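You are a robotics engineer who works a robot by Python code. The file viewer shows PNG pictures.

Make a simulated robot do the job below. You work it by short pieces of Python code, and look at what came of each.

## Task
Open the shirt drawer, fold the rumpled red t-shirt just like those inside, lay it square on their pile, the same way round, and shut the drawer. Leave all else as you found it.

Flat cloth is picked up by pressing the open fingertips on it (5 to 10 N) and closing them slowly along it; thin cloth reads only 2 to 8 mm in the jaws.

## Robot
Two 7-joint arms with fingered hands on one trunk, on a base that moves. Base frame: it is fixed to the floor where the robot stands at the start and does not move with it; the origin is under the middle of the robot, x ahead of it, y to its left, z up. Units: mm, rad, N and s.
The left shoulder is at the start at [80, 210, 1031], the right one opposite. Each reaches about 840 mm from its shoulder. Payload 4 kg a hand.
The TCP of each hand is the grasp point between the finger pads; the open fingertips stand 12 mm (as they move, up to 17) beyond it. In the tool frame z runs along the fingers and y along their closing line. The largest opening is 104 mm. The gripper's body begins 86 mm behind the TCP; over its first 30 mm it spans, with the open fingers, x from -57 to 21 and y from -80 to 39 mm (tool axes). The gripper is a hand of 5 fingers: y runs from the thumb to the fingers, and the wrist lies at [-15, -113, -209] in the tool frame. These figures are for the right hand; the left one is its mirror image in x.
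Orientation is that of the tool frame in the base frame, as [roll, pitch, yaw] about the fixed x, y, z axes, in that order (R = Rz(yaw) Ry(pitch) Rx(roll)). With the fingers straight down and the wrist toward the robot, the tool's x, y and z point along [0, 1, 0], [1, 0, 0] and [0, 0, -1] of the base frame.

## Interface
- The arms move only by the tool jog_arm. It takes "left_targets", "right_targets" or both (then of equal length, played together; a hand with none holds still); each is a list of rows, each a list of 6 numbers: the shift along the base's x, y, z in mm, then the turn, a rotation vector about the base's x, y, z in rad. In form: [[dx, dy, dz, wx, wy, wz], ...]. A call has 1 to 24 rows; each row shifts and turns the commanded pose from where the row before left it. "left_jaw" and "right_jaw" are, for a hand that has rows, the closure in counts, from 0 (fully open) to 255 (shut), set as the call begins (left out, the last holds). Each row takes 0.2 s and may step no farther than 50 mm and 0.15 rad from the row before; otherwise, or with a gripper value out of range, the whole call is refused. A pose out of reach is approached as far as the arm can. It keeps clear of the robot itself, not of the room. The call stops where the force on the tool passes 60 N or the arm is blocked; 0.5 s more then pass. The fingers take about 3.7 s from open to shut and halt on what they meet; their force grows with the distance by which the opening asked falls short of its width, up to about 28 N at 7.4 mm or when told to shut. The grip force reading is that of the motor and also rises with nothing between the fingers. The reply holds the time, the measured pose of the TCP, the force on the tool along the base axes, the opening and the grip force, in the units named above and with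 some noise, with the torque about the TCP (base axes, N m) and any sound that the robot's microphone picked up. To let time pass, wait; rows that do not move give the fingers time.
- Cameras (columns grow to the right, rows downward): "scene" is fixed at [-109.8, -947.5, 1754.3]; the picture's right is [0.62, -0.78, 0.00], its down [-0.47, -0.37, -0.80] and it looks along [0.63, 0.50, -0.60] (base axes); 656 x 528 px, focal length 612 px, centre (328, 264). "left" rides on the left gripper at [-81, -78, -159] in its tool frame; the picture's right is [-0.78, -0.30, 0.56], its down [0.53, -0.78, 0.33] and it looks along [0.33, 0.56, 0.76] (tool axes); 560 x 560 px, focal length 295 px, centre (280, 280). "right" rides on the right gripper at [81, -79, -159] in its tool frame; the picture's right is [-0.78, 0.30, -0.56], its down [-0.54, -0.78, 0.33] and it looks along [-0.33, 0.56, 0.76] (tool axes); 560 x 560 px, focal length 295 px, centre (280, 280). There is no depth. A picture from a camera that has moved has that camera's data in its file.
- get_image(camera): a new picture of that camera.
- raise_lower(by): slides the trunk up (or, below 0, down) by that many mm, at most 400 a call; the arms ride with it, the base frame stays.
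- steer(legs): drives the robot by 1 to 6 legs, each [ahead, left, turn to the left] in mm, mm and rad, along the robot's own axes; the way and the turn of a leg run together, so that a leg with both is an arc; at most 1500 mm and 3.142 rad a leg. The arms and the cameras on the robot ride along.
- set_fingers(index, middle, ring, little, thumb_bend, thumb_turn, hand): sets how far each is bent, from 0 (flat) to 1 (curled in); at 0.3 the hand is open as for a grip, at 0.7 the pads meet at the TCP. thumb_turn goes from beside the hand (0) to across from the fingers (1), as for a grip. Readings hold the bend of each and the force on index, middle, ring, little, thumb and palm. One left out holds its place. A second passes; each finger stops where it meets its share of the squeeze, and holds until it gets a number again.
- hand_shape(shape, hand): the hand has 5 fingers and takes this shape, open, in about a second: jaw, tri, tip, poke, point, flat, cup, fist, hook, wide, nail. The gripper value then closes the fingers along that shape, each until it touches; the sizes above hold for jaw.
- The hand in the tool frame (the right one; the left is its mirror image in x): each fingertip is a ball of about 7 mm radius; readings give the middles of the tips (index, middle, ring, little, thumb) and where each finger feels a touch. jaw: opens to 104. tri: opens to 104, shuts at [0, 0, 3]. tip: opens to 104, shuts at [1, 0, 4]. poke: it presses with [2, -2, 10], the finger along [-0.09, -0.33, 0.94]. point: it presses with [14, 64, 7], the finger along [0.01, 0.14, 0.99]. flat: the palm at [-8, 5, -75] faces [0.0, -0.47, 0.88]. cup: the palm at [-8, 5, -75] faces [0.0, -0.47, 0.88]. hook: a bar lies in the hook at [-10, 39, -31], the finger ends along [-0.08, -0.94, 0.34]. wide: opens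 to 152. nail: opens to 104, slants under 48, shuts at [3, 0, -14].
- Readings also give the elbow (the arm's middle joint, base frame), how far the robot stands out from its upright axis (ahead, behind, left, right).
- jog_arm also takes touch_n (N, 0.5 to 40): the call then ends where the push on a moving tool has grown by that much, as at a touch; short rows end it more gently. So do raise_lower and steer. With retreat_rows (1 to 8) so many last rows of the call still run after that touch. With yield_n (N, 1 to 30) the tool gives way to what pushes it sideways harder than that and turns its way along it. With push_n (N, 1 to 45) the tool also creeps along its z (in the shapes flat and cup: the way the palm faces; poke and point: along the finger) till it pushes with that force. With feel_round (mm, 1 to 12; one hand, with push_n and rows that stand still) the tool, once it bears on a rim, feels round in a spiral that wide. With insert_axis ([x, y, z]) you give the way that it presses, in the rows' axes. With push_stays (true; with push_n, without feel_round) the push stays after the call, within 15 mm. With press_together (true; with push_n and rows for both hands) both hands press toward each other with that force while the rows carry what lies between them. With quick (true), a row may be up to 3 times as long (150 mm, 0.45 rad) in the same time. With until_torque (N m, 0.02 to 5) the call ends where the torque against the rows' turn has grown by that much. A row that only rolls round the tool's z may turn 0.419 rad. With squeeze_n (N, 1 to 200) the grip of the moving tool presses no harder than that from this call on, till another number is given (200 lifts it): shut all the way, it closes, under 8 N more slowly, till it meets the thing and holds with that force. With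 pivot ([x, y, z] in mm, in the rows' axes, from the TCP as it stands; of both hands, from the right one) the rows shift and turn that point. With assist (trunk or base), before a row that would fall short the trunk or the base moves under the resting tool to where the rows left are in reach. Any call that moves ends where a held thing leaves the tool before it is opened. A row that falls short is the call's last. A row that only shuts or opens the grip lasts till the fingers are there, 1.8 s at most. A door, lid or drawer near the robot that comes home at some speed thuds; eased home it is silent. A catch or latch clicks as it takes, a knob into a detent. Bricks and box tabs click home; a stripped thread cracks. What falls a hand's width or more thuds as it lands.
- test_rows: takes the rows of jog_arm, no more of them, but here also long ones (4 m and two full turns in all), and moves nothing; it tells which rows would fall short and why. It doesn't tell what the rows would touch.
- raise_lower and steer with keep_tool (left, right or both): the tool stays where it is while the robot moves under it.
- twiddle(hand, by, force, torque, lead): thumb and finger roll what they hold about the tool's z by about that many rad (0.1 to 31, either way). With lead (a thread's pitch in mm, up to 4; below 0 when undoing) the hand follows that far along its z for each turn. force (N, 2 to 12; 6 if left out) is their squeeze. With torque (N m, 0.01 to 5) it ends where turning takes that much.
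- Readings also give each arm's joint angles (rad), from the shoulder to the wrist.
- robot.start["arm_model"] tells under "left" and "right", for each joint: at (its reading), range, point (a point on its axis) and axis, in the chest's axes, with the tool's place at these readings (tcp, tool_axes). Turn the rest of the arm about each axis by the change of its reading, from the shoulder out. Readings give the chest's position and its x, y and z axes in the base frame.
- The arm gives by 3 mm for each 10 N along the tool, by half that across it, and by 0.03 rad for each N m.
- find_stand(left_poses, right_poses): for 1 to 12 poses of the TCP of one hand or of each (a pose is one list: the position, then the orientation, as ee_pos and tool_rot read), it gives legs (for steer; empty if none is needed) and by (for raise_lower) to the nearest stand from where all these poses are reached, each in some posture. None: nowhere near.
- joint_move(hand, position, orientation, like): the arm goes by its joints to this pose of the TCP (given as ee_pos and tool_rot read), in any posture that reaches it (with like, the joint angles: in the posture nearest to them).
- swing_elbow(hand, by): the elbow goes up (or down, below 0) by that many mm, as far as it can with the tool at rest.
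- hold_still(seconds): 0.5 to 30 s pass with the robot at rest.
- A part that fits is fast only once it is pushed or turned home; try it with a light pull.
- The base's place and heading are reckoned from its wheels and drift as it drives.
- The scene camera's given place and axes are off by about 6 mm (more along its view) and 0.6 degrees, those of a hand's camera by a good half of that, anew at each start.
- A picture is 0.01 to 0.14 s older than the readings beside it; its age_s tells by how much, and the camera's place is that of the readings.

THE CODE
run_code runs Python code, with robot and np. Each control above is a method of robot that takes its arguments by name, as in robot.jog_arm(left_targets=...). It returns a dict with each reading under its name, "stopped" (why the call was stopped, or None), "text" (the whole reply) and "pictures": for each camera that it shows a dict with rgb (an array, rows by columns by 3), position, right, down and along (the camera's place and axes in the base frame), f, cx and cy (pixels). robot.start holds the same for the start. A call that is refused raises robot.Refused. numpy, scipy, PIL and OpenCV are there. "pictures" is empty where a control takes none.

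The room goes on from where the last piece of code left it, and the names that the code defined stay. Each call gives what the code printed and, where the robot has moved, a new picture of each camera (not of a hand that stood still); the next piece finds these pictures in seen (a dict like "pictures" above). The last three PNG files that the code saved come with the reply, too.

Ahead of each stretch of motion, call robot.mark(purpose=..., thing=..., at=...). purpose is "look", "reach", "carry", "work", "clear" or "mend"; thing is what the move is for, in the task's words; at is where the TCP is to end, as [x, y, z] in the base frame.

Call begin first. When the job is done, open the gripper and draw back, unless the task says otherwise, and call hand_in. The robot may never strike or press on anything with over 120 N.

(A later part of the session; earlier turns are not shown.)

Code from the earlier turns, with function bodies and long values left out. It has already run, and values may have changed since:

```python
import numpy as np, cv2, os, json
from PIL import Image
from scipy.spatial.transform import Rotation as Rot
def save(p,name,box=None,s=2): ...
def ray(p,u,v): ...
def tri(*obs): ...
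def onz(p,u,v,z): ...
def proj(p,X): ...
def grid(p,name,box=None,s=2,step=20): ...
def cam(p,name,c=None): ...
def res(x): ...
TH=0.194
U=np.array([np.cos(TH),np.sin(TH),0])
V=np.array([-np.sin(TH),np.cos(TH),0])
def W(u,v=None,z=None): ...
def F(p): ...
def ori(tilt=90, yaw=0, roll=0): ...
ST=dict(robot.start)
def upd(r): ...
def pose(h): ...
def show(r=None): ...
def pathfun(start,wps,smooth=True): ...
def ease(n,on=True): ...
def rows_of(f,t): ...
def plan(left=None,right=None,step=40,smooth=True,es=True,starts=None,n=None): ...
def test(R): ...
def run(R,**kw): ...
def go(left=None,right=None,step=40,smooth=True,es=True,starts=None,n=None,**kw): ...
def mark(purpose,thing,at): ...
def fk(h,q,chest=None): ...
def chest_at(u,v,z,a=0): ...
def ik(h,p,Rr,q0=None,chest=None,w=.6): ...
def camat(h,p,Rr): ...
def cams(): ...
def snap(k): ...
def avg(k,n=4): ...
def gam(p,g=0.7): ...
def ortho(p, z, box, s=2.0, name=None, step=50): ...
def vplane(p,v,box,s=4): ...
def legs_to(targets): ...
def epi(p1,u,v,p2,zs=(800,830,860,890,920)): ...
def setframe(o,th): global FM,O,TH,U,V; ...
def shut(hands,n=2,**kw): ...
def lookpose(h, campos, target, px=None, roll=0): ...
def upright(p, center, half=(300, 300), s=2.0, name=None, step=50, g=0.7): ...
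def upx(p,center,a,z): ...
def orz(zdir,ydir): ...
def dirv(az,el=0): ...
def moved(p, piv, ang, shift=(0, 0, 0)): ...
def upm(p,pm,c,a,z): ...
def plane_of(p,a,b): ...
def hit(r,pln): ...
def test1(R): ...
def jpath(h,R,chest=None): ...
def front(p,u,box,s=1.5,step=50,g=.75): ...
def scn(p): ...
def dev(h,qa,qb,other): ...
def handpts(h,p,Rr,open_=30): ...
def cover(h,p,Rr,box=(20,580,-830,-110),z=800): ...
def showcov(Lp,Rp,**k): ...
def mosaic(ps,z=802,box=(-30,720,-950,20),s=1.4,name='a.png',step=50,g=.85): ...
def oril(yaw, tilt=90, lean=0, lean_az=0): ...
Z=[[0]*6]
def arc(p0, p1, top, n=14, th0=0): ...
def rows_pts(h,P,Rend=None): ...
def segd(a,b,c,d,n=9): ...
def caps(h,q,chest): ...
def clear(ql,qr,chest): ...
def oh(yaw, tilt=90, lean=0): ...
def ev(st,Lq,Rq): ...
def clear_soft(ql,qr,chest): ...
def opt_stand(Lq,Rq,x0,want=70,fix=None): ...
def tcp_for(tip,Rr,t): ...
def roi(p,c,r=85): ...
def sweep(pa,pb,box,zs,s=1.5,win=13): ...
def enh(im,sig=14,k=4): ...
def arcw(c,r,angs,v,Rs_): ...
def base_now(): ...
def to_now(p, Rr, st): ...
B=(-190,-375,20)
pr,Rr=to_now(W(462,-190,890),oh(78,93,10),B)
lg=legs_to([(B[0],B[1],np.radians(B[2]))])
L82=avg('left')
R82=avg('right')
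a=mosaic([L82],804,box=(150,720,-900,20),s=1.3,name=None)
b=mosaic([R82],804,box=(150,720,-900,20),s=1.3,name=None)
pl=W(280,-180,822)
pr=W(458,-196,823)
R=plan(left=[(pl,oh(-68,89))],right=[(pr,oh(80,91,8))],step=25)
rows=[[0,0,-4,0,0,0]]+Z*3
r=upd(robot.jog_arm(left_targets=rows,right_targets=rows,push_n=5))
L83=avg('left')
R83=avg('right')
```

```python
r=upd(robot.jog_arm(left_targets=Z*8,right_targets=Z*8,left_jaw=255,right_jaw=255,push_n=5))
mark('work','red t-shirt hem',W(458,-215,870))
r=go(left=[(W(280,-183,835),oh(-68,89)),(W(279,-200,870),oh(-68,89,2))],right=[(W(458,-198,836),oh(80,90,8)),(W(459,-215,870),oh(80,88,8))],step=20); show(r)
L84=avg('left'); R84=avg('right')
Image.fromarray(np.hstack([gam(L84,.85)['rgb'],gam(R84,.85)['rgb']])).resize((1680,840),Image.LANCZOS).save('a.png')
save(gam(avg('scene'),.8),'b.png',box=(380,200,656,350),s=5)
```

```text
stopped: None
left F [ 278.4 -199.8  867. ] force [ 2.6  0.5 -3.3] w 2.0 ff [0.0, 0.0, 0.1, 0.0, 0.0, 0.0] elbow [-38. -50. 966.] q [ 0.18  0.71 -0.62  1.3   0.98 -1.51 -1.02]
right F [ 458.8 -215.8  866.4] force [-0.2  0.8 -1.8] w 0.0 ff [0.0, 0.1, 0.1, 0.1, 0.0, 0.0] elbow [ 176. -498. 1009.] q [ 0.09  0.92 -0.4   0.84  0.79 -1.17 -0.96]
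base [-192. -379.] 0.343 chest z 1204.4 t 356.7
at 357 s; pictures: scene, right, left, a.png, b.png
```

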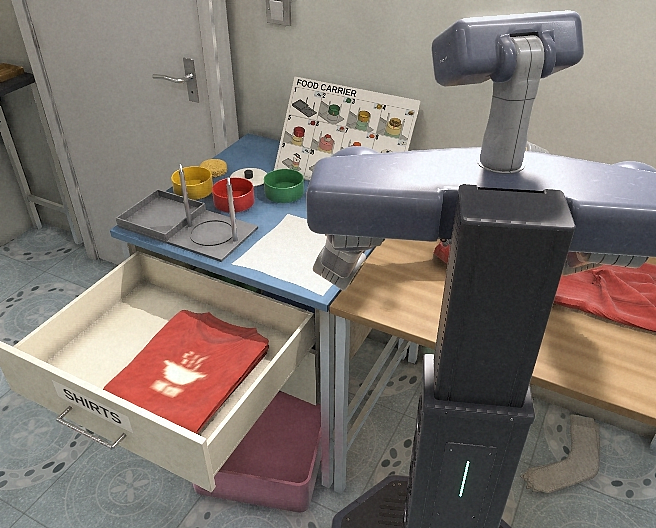

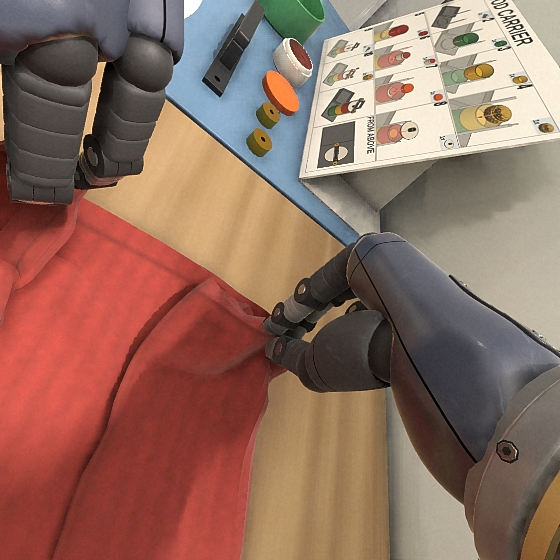

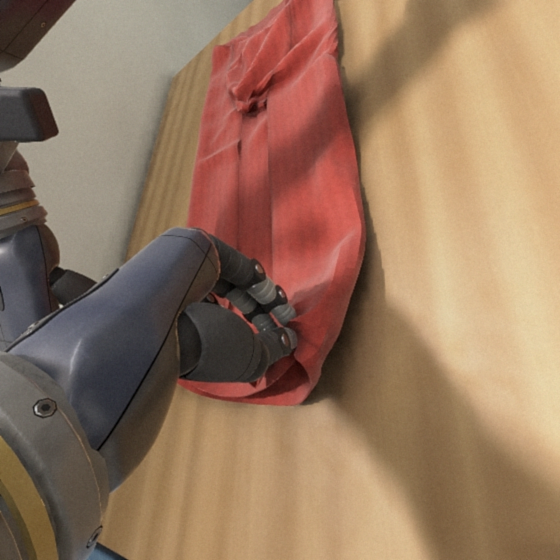

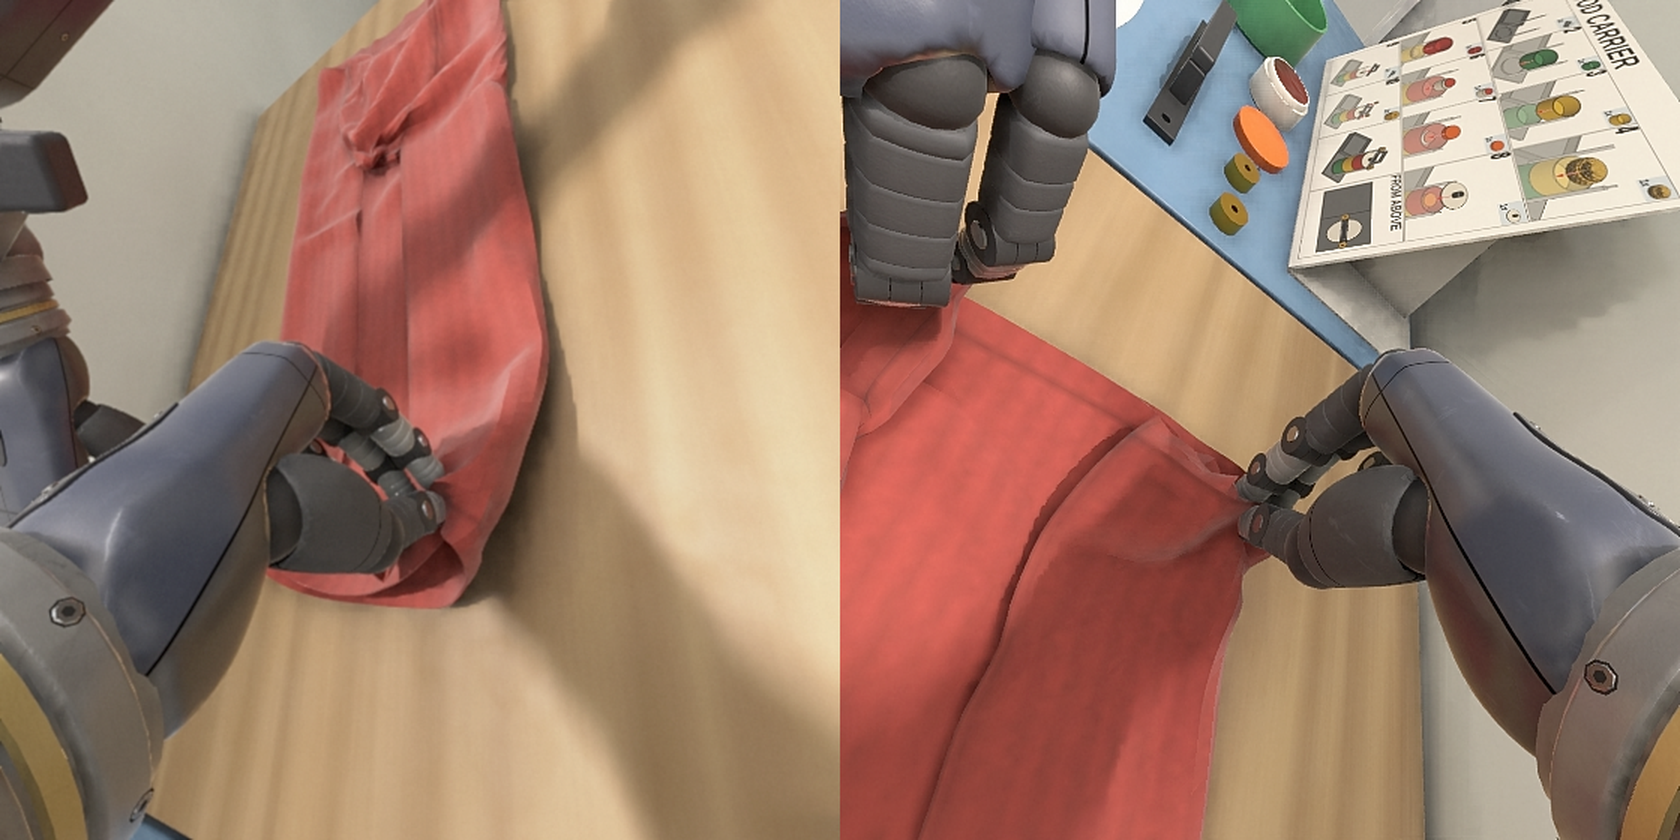

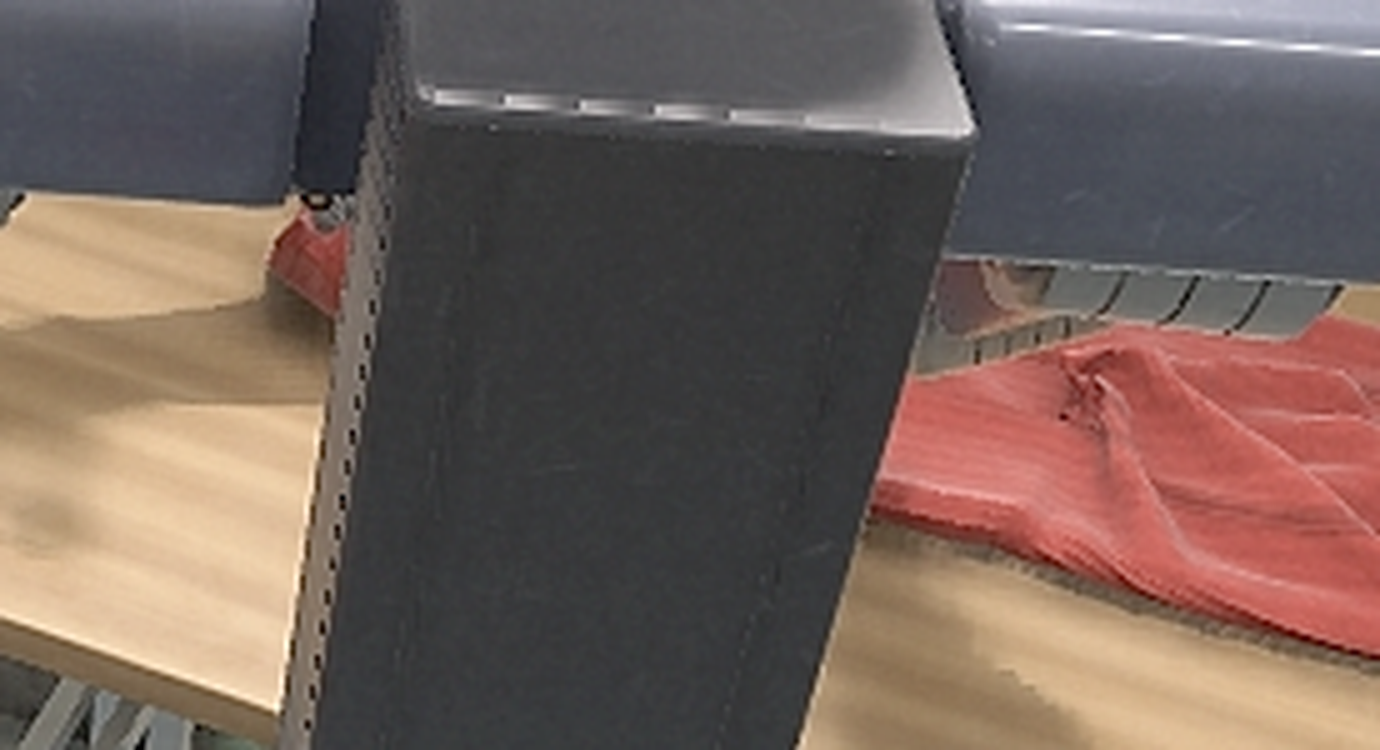

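```python
mark('mend','red t-shirt hem',W(458,-196,819))
r=go(left=[(W(280,-184,838),oh(-68,89)),(W(280,-180,818),oh(-68,89))],right=[(W(458,-199,839),oh(80,90,8)),(W(458,-196,819),oh(80,91,8))],step=20)
r=upd(robot.jog_arm(left_targets=Z*5,right_targets=Z*5,left_jaw=178,right_jaw=178))
r=go(left=[(W(280,-184,838),oh(-70,89)),(W(280,-194,842),oh(-72,89))],right=[(W(458,-200,839),oh(80,91,7)),(W(458,-211,843),oh(82,91,6))],step=15); show(r)
L85=avg('left'); R85=avg('right')
Image.fromarray(np.hstack([gam(L85,.85)['rgb'][200:520,140:460],gam(R85,.85)['rgb'][200:520,100:420]])).resize((1680,840),Image.LANCZOS).save('a.png')
a=mosaic([L85],806,box=(200,530,-400,-110),s=2.6,name=None,step=20); b=mosaic([R85],806,box=(200,530,-400,-110),s=2.6,name=None,step=20)
Image.fromarray(np.hstack([a,b])).save('b.png')
```

```text
stopped: None
left F [ 279.4 -193.8  842.2] force [ 4.2  0.3 -2.3] w 33.5 ff [0.1, 0.1, 0.1, 0.1, 0.1, 0.0] elbow [-33. -51. 970.] q [ 0.16  0.73 -0.62  1.18  1.01 -1.51 -1.13]
right F [ 457.6 -211.1  843.3] force [-0.7  1.7 -0.9] w 33.1 ff [0.0, 0.0, 0.1, 0.0, 0.0, 0.1] elbow [ 181. -486. 1019.] q [ 0.05  0.97 -0.4   0.7   0.79 -1.15 -1.  ]
base [-192. -379.] 0.343 chest z 1204.5 t 360.9
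at 361 s; pictures: scene, right, left, a.png, b.png
```

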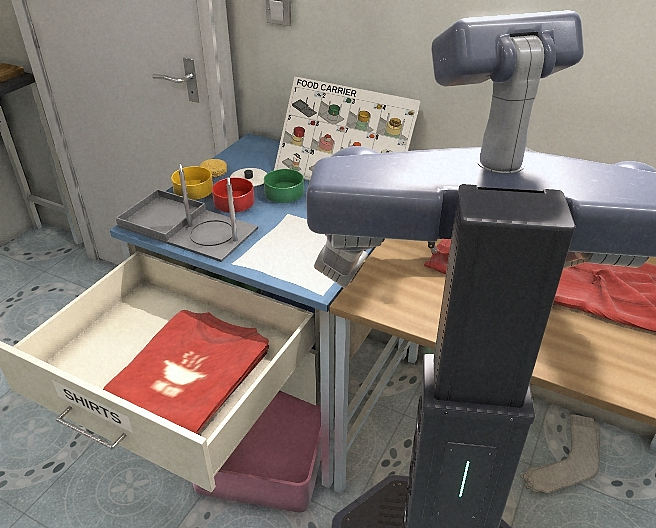

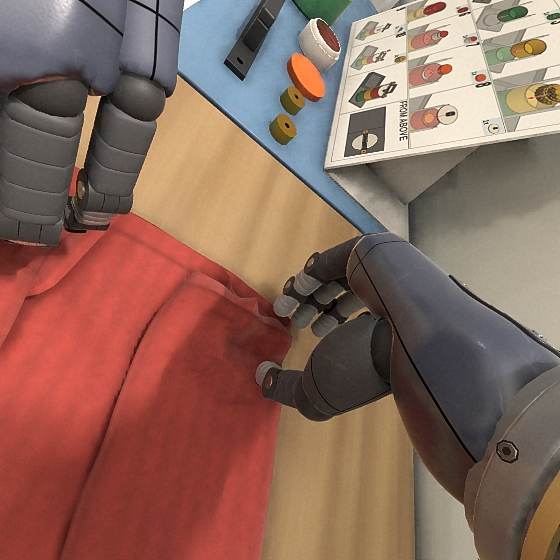

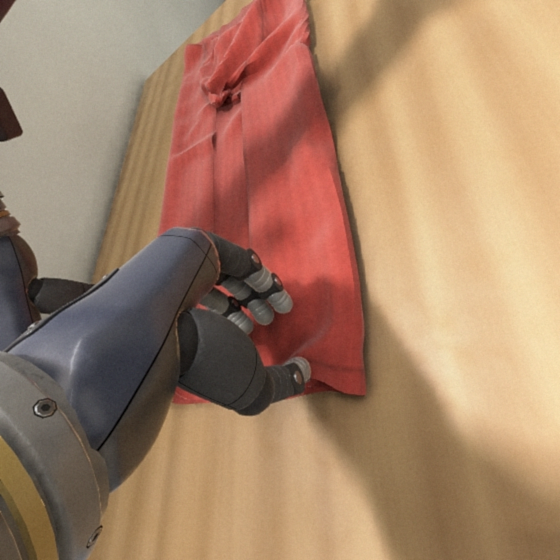

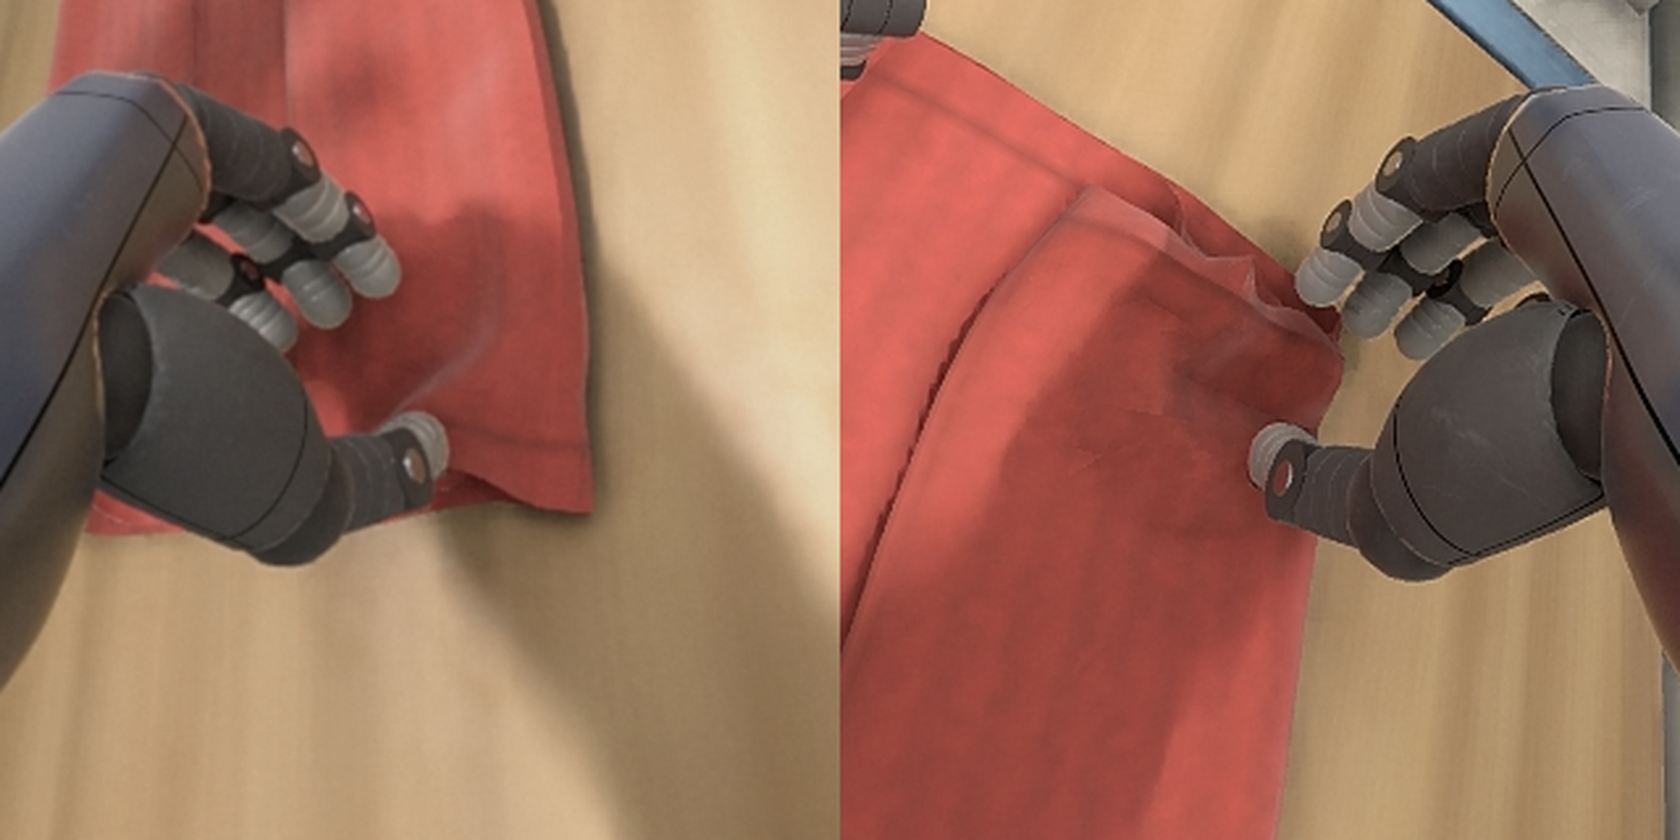

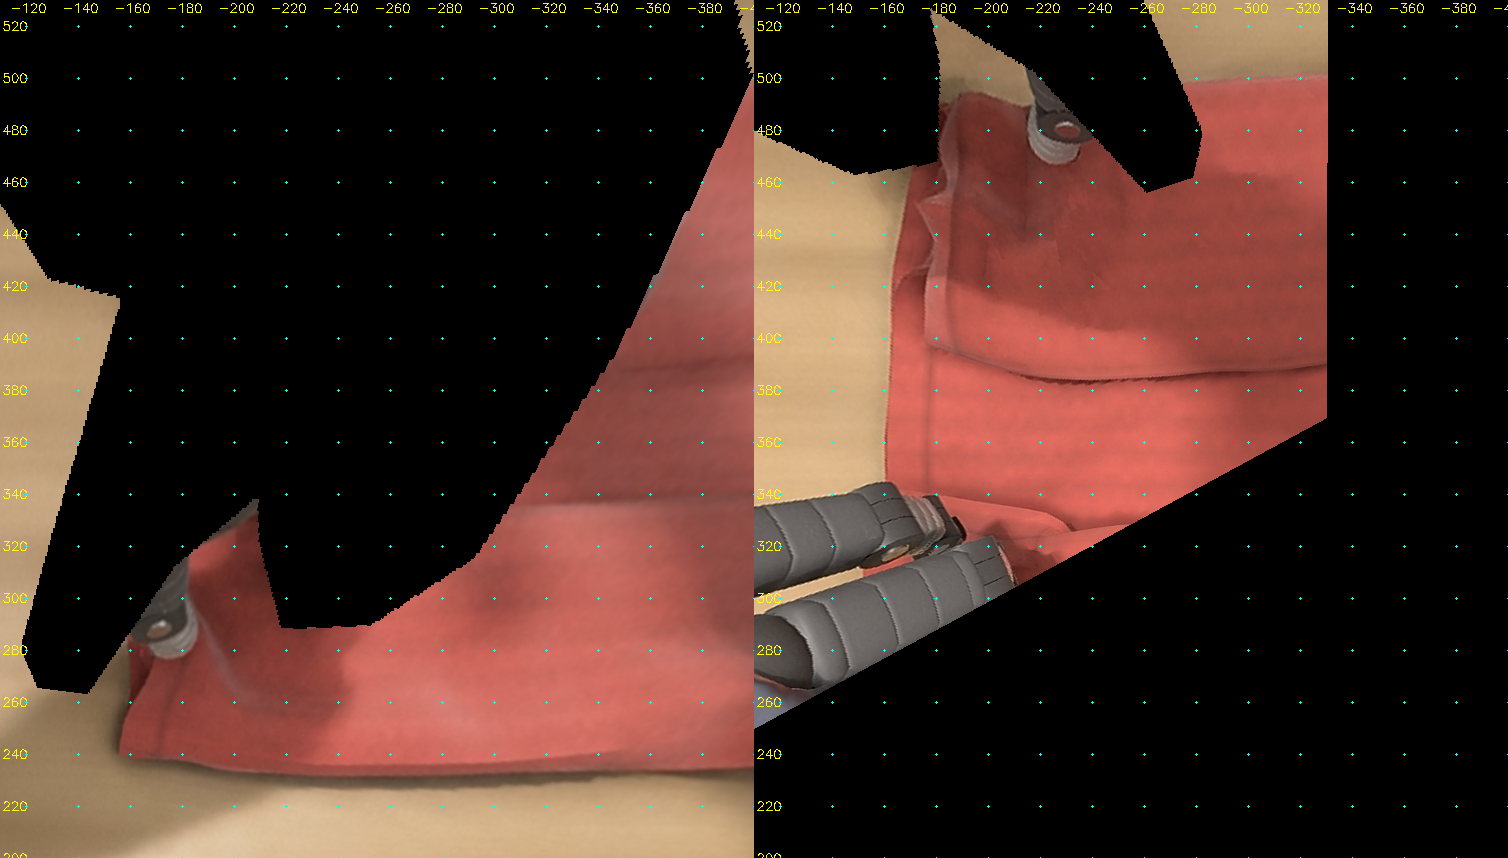

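```python
pl=W(280,-196,823); pr=W(456,-207,823)
mark('mend','red t-shirt hem',pr)
r=go(left=[(pl,oh(-74,88))],right=[(pr,oh(84,90,5))],step=8,left_jaw=160,right_jaw=160)
rows=[[0,0,-4,0,0,0]]+Z*3
r=upd(robot.jog_arm(left_targets=rows,right_targets=rows,push_n=7)); show(r)
L86=avg('left'); R86=avg('right')
Image.fromarray(np.hstack([gam(L86,.85)['rgb'][200:520,140:460],gam(R86,.85)['rgb'][200:520,100:420]])).resize((1680,840),Image.LANCZOS).save('a.png')
```

```text
stopped: None
left F [ 280.5 -196.5  815.1] force [ 1.  -0.2  9.2] w 37.8 ff [0.1, 0.0, 0.1, 0.0, 0.0, 0.0] elbow [-35. -55. 967.] q [ 0.15  0.71 -0.62  1.09  1.03 -1.46 -1.24]
right F [ 456.1 -206.4  814.9] force [-2.  -0.4  7. ] w 39.8 ff [0.0, 0.0, 0.0, 0.0, 0.0, 0.0] elbow [ 183. -475. 1026.] q [ 0.01  1.   -0.38  0.54  0.85 -1.09 -1.12]
base [-192. -379.] 0.343 chest z 1204.6 t 363.3
at 363 s; pictures: scene, right, left, a.png
```

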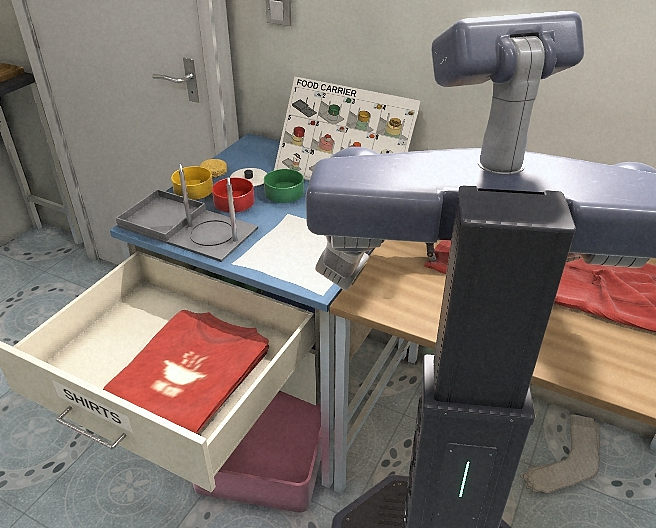

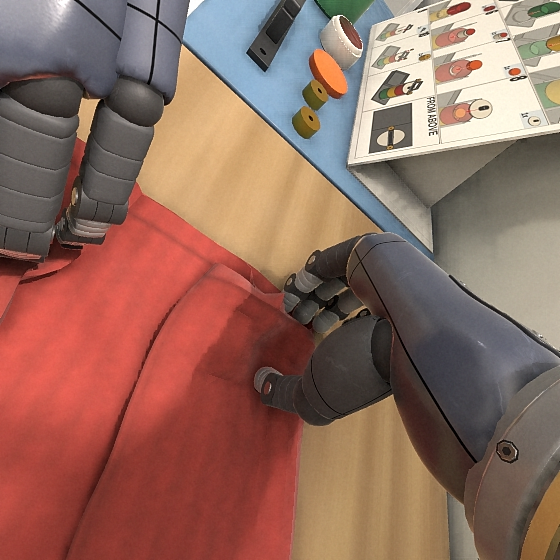

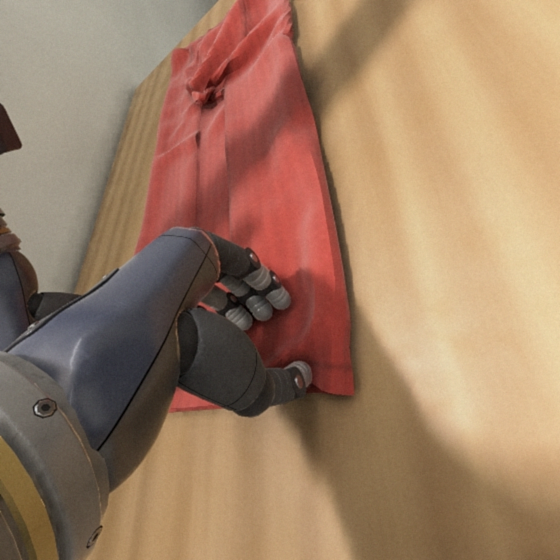

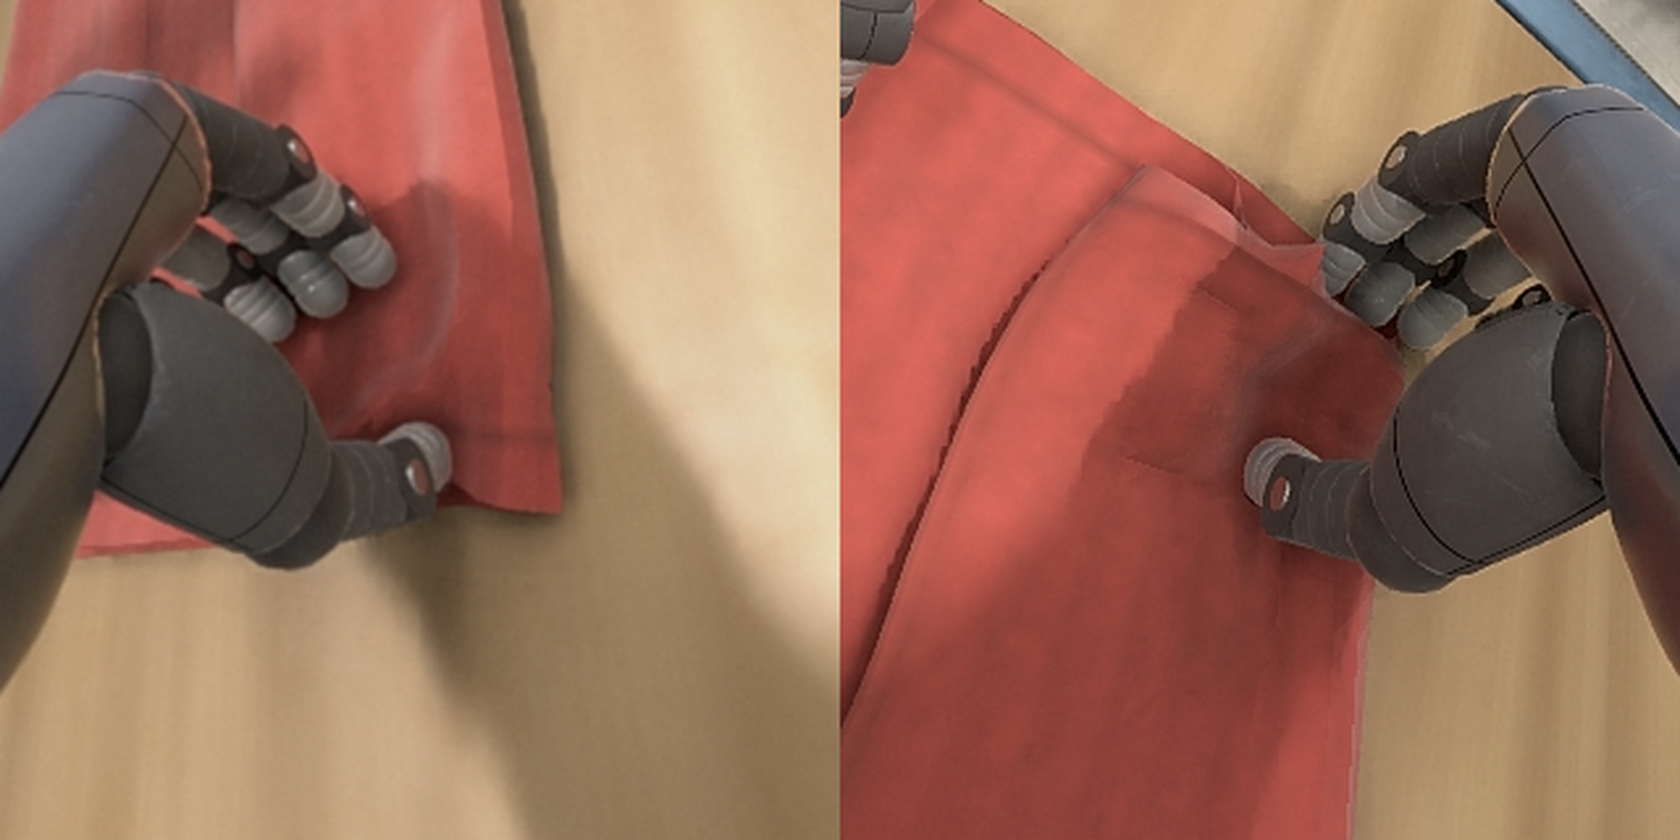

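```python
dl=(0.1*U-0.99*V)*17/7; dr=(-0.05*U-1.0*V)*18/7
r=upd(robot.jog_arm(left_targets=[list(dl)+[0,0,0]]*7+Z*3,right_targets=[list(dr)+[0,0,0]]*7+Z*3,left_jaw=255,right_jaw=255,push_n=7)); show(r)
mark('work','red t-shirt hem',W(458,-238,870))
r=go(left=[(W(280,-214,838),oh(-74,88)),(W(279,-228,872),oh(-72,89,2))],right=[(W(456,-226,838),oh(84,90,5)),(W(458,-240,872),oh(82,88,7))],step=20); show(r)
L87=avg('left'); R87=avg('right')
Image.fromarray(np.hstack([gam(L87,.85)['rgb'],gam(R87,.85)['rgb']])).resize((1680,840),Image.LANCZOS).save('a.png')
```

```text
stopped: None
left F [ 283.6 -213.   815. ] force [3.6 1.8 6.8] w 0.0 ff [0.0, 0.1, 0.0, 0.0, 0.0, 0.0] elbow [-32. -61. 966.] q [ 0.12  0.71 -0.62  1.09  1.03 -1.44 -1.22]
right F [ 456.  -222.9  815.6] force [-1.9  2.6  7.6] w 0.0 ff [0.0, 0.0, 0.0, 0.0, 0.0, 0.0] elbow [ 178. -488. 1016.] q [ 0.06  0.96 -0.37  0.61  0.84 -1.12 -1.13]
base [-192. -379.] 0.343 chest z 1204.5 t 365.8
stopped: None
left F [ 278.  -227.9  866.3] force [ 2.6 -0.4 -3.5] w 0.0 ff [0.1, 0.0, 0.0, 0.0, 0.1, 0.0] elbow [-29. -60. 969.] q [ 0.11  0.72 -0.62  1.27  0.99 -1.51 -1.04]
right F [ 457.4 -242.5  866. ] force [-0.4  0.6 -1.1] w 0.0 ff [0.0, 0.0, 0.0, 0.1, 0.0, 0.0] elbow [ 173. -509. 1004.] q [ 0.14  0.9  -0.37  0.87  0.81 -1.24 -1.03]
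base [-192. -379.] 0.343 chest z 1204.5 t 367.5
at 368 s; pictures: scene, right, left, a.png
```

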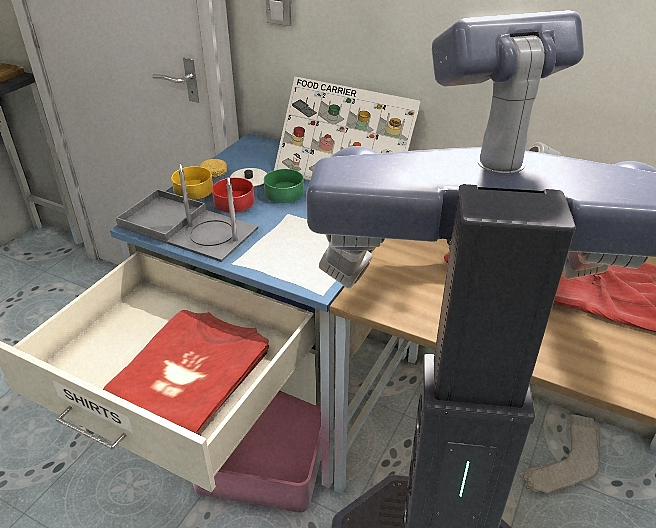

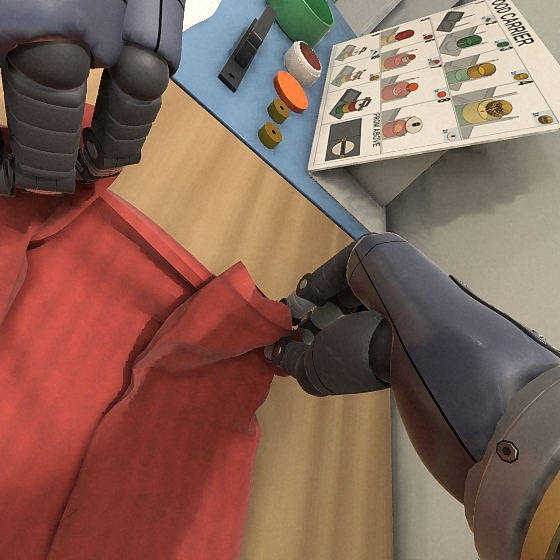

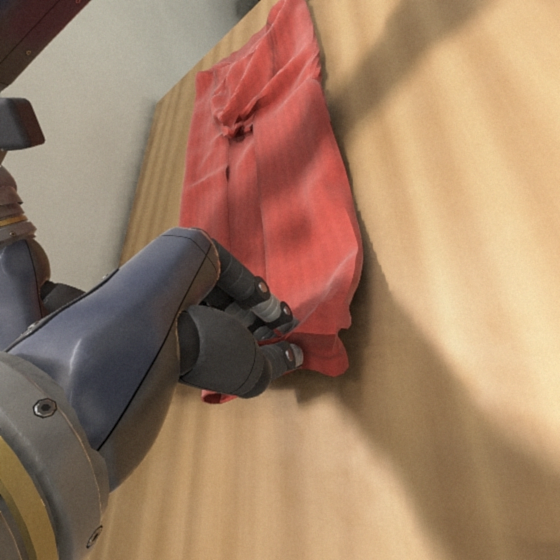

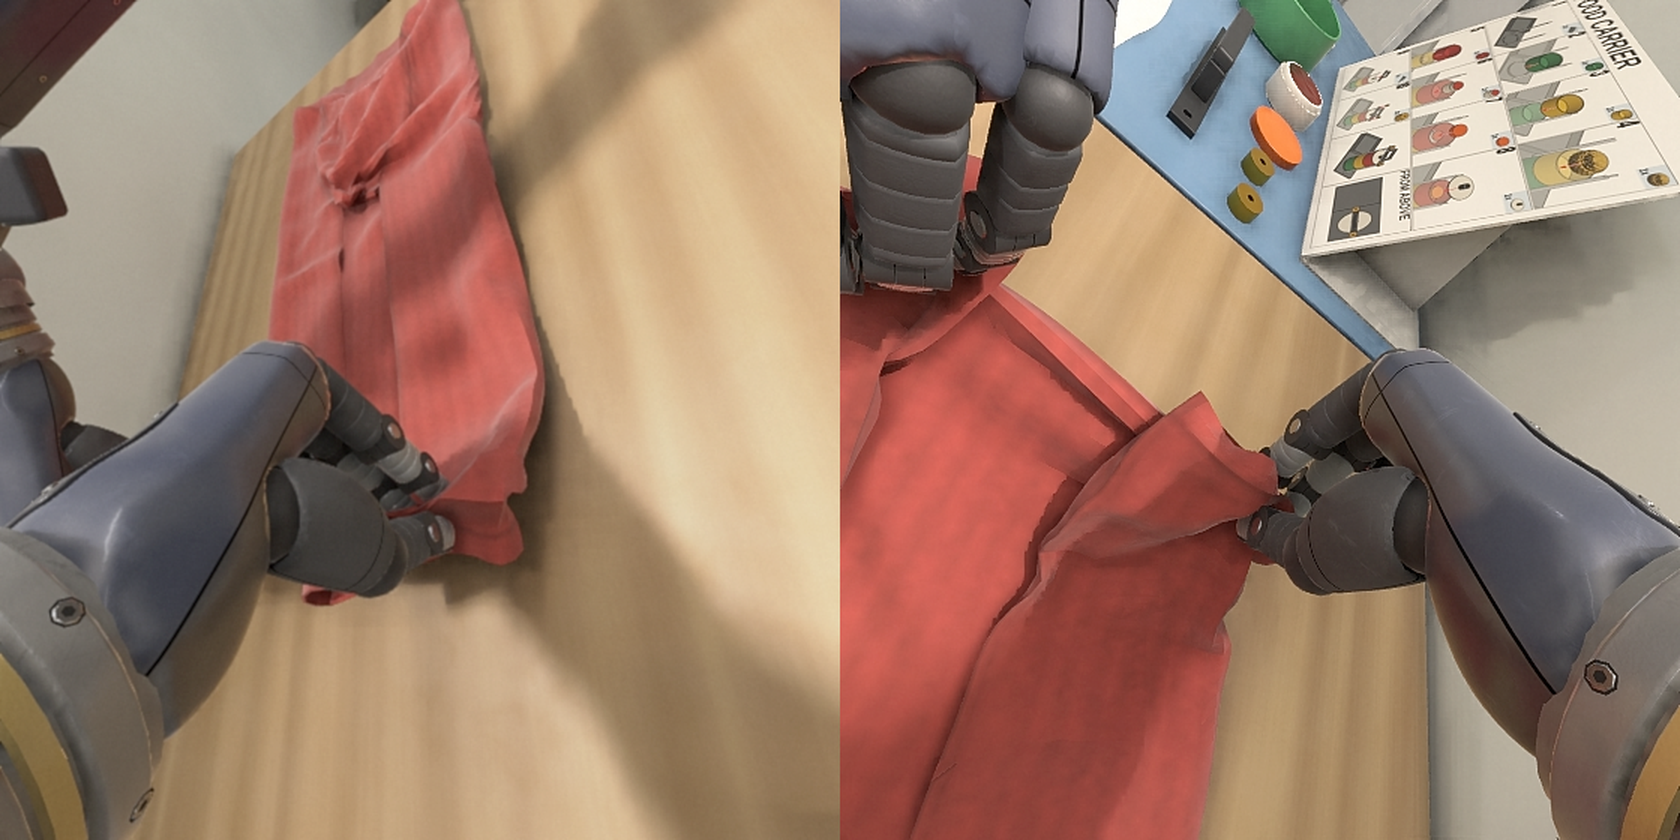

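```python
Lw=[(W(278,-290,945),oh(-70,89,3)),(W(278,-355,1015),oh(-68,88,5))]
Rw=[(W(460,-302,945),oh(80,85,9)),(W(462,-364,1015),oh(78,82,10))]
R=plan(left=Lw,right=Rw,step=28); print(test1(R),jpath('left',R)[-1].round(2),jpath('right',R)[-1].round(2))
mark('work','red t-shirt hem',Rw[-1][0])
r=run(R); show(r)
L88=avg('left'); R88=avg('right')
Image.fromarray(np.hstack([gam(L88,.85)['rgb'],gam(R88,.85)['rgb']])).resize((1680,840),Image.LANCZOS).save('a.png')
mosaic([L88],808,box=(150,720,-950,-300),s=2,name='b.png');
```

```text
every row is in reach [-0.17  0.98 -0.6   1.43  0.94 -1.56 -0.52  0.  ] [ 0.41  0.95 -0.26  1.26  0.91 -1.6  -0.97  0.  ]
stopped: None
left F [ 277.4 -354.9 1014.7] force [ 4.5  0.9 -3.7] w 0.0 ff [0.0, 0.0, 0.0, 0.1, 0.0, 0.0] elbow [  42. -101. 1022.] q [-0.18  0.97 -0.59  1.44  0.93 -1.57 -0.51]
right F [ 461.6 -363.7 1015.1] force [-1.2  1.8 -1.3] w 0.0 ff [0.0, 0.0, 0.1, 0.0, 0.0, 0.1] elbow [ 185. -565. 1015.] q [ 0.4   0.95 -0.25  1.26  0.9  -1.61 -0.96]
base [-192. -379.] 0.343 chest z 1204.5 t 370.7
at 371 s; pictures: scene, right, left, a.png, b.png
```

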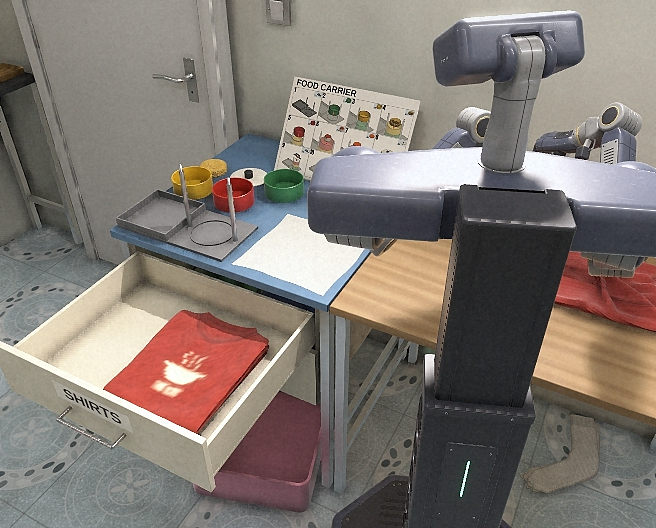

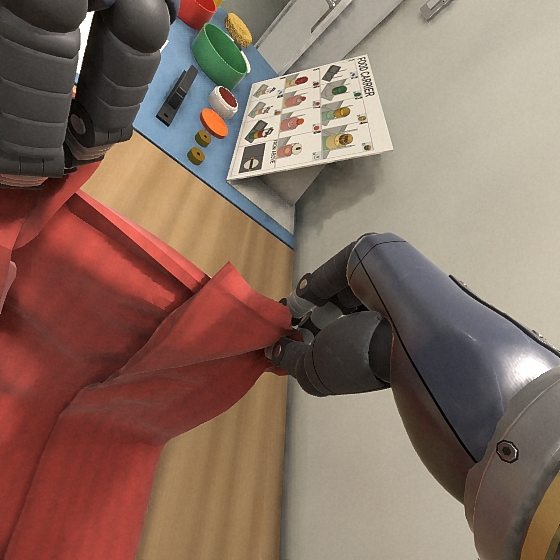

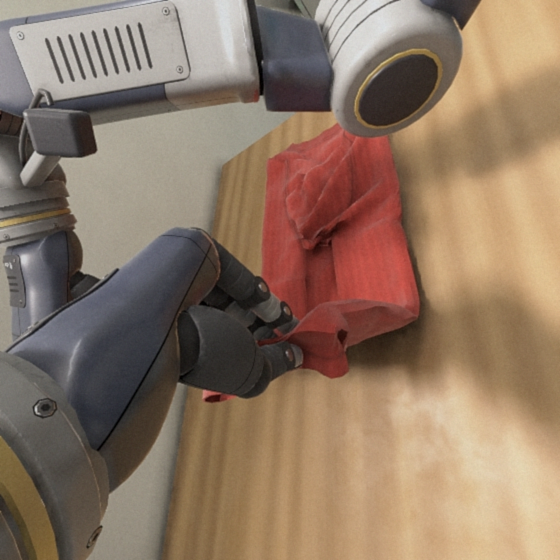

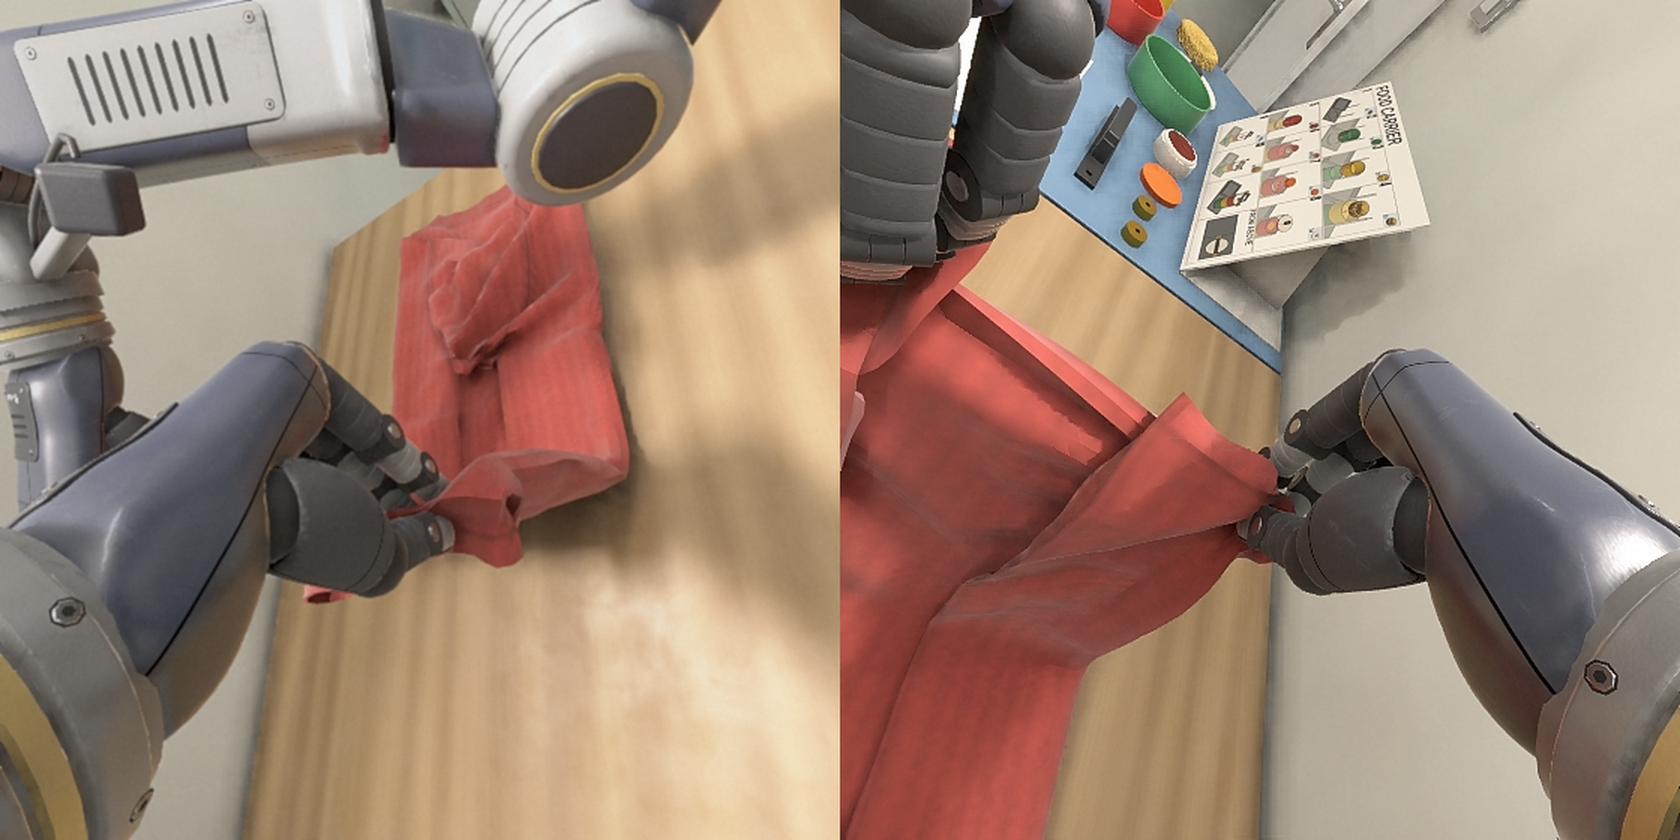

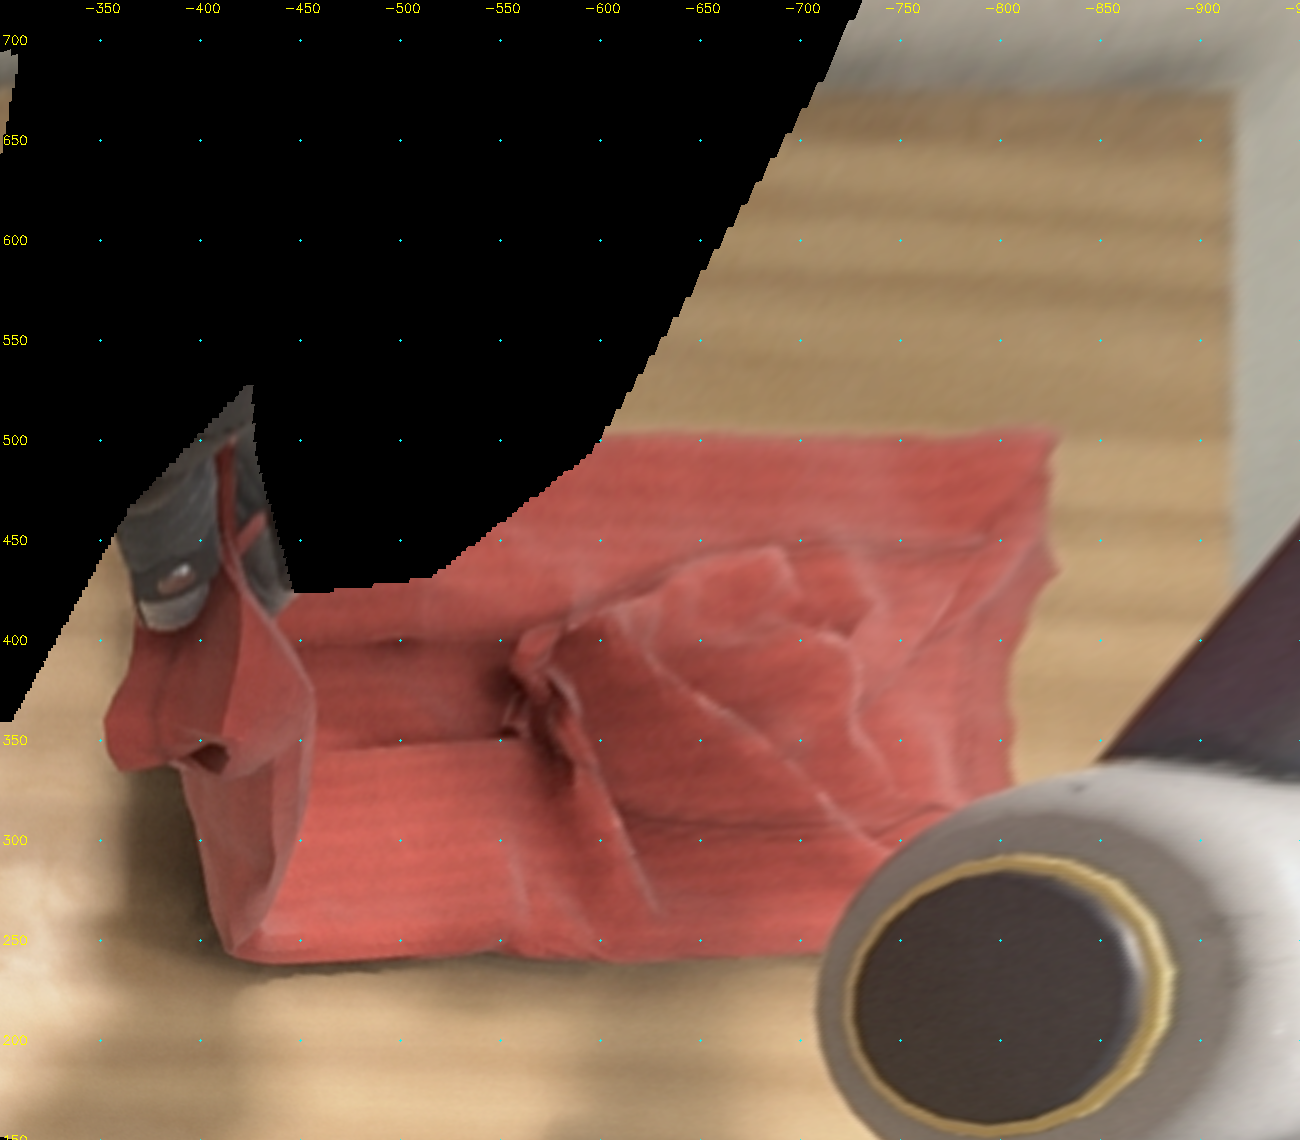

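```python
show()
S=snap('scene'); L=snap('left'); R=snap('right')
save(S,'s.png',s=2); save(L,'l.png',s=1.6); save(R,'r.png',s=1.6)
print(ST['robot x, y, heading'], ST['chest position'], TH)
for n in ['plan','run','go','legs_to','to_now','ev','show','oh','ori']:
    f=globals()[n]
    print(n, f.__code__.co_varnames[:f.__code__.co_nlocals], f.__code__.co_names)
```

```text
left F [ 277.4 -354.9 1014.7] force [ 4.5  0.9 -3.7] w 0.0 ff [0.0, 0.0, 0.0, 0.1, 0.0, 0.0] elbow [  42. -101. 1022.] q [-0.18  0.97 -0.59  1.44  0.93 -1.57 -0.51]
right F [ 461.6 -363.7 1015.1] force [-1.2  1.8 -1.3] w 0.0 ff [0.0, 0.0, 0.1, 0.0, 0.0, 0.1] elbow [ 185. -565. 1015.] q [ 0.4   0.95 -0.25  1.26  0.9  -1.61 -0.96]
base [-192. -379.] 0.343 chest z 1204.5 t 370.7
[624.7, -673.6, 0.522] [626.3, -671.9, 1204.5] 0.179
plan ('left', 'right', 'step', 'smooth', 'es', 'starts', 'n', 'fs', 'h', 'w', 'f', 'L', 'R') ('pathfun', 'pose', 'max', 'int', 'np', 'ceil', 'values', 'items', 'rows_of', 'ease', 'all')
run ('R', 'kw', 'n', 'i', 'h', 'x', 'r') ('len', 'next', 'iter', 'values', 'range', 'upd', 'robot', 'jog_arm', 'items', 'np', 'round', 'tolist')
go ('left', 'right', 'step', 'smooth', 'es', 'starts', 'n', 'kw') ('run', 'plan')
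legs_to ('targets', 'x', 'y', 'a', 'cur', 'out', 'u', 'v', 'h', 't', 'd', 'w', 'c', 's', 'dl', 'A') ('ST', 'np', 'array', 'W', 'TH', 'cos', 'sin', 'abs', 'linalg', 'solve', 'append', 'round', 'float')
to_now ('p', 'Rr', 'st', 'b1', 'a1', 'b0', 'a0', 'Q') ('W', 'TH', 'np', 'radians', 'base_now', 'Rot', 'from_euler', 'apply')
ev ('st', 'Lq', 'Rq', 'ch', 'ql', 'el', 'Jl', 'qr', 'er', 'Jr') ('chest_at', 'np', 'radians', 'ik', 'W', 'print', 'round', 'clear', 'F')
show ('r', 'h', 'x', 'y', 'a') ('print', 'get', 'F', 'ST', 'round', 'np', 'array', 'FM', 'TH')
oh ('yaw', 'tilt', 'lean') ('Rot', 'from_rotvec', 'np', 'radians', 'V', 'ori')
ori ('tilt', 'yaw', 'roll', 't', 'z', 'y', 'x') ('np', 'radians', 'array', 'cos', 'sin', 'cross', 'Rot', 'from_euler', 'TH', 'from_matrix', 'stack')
at 375 s; pictures: s.png, l.png, r.png
```

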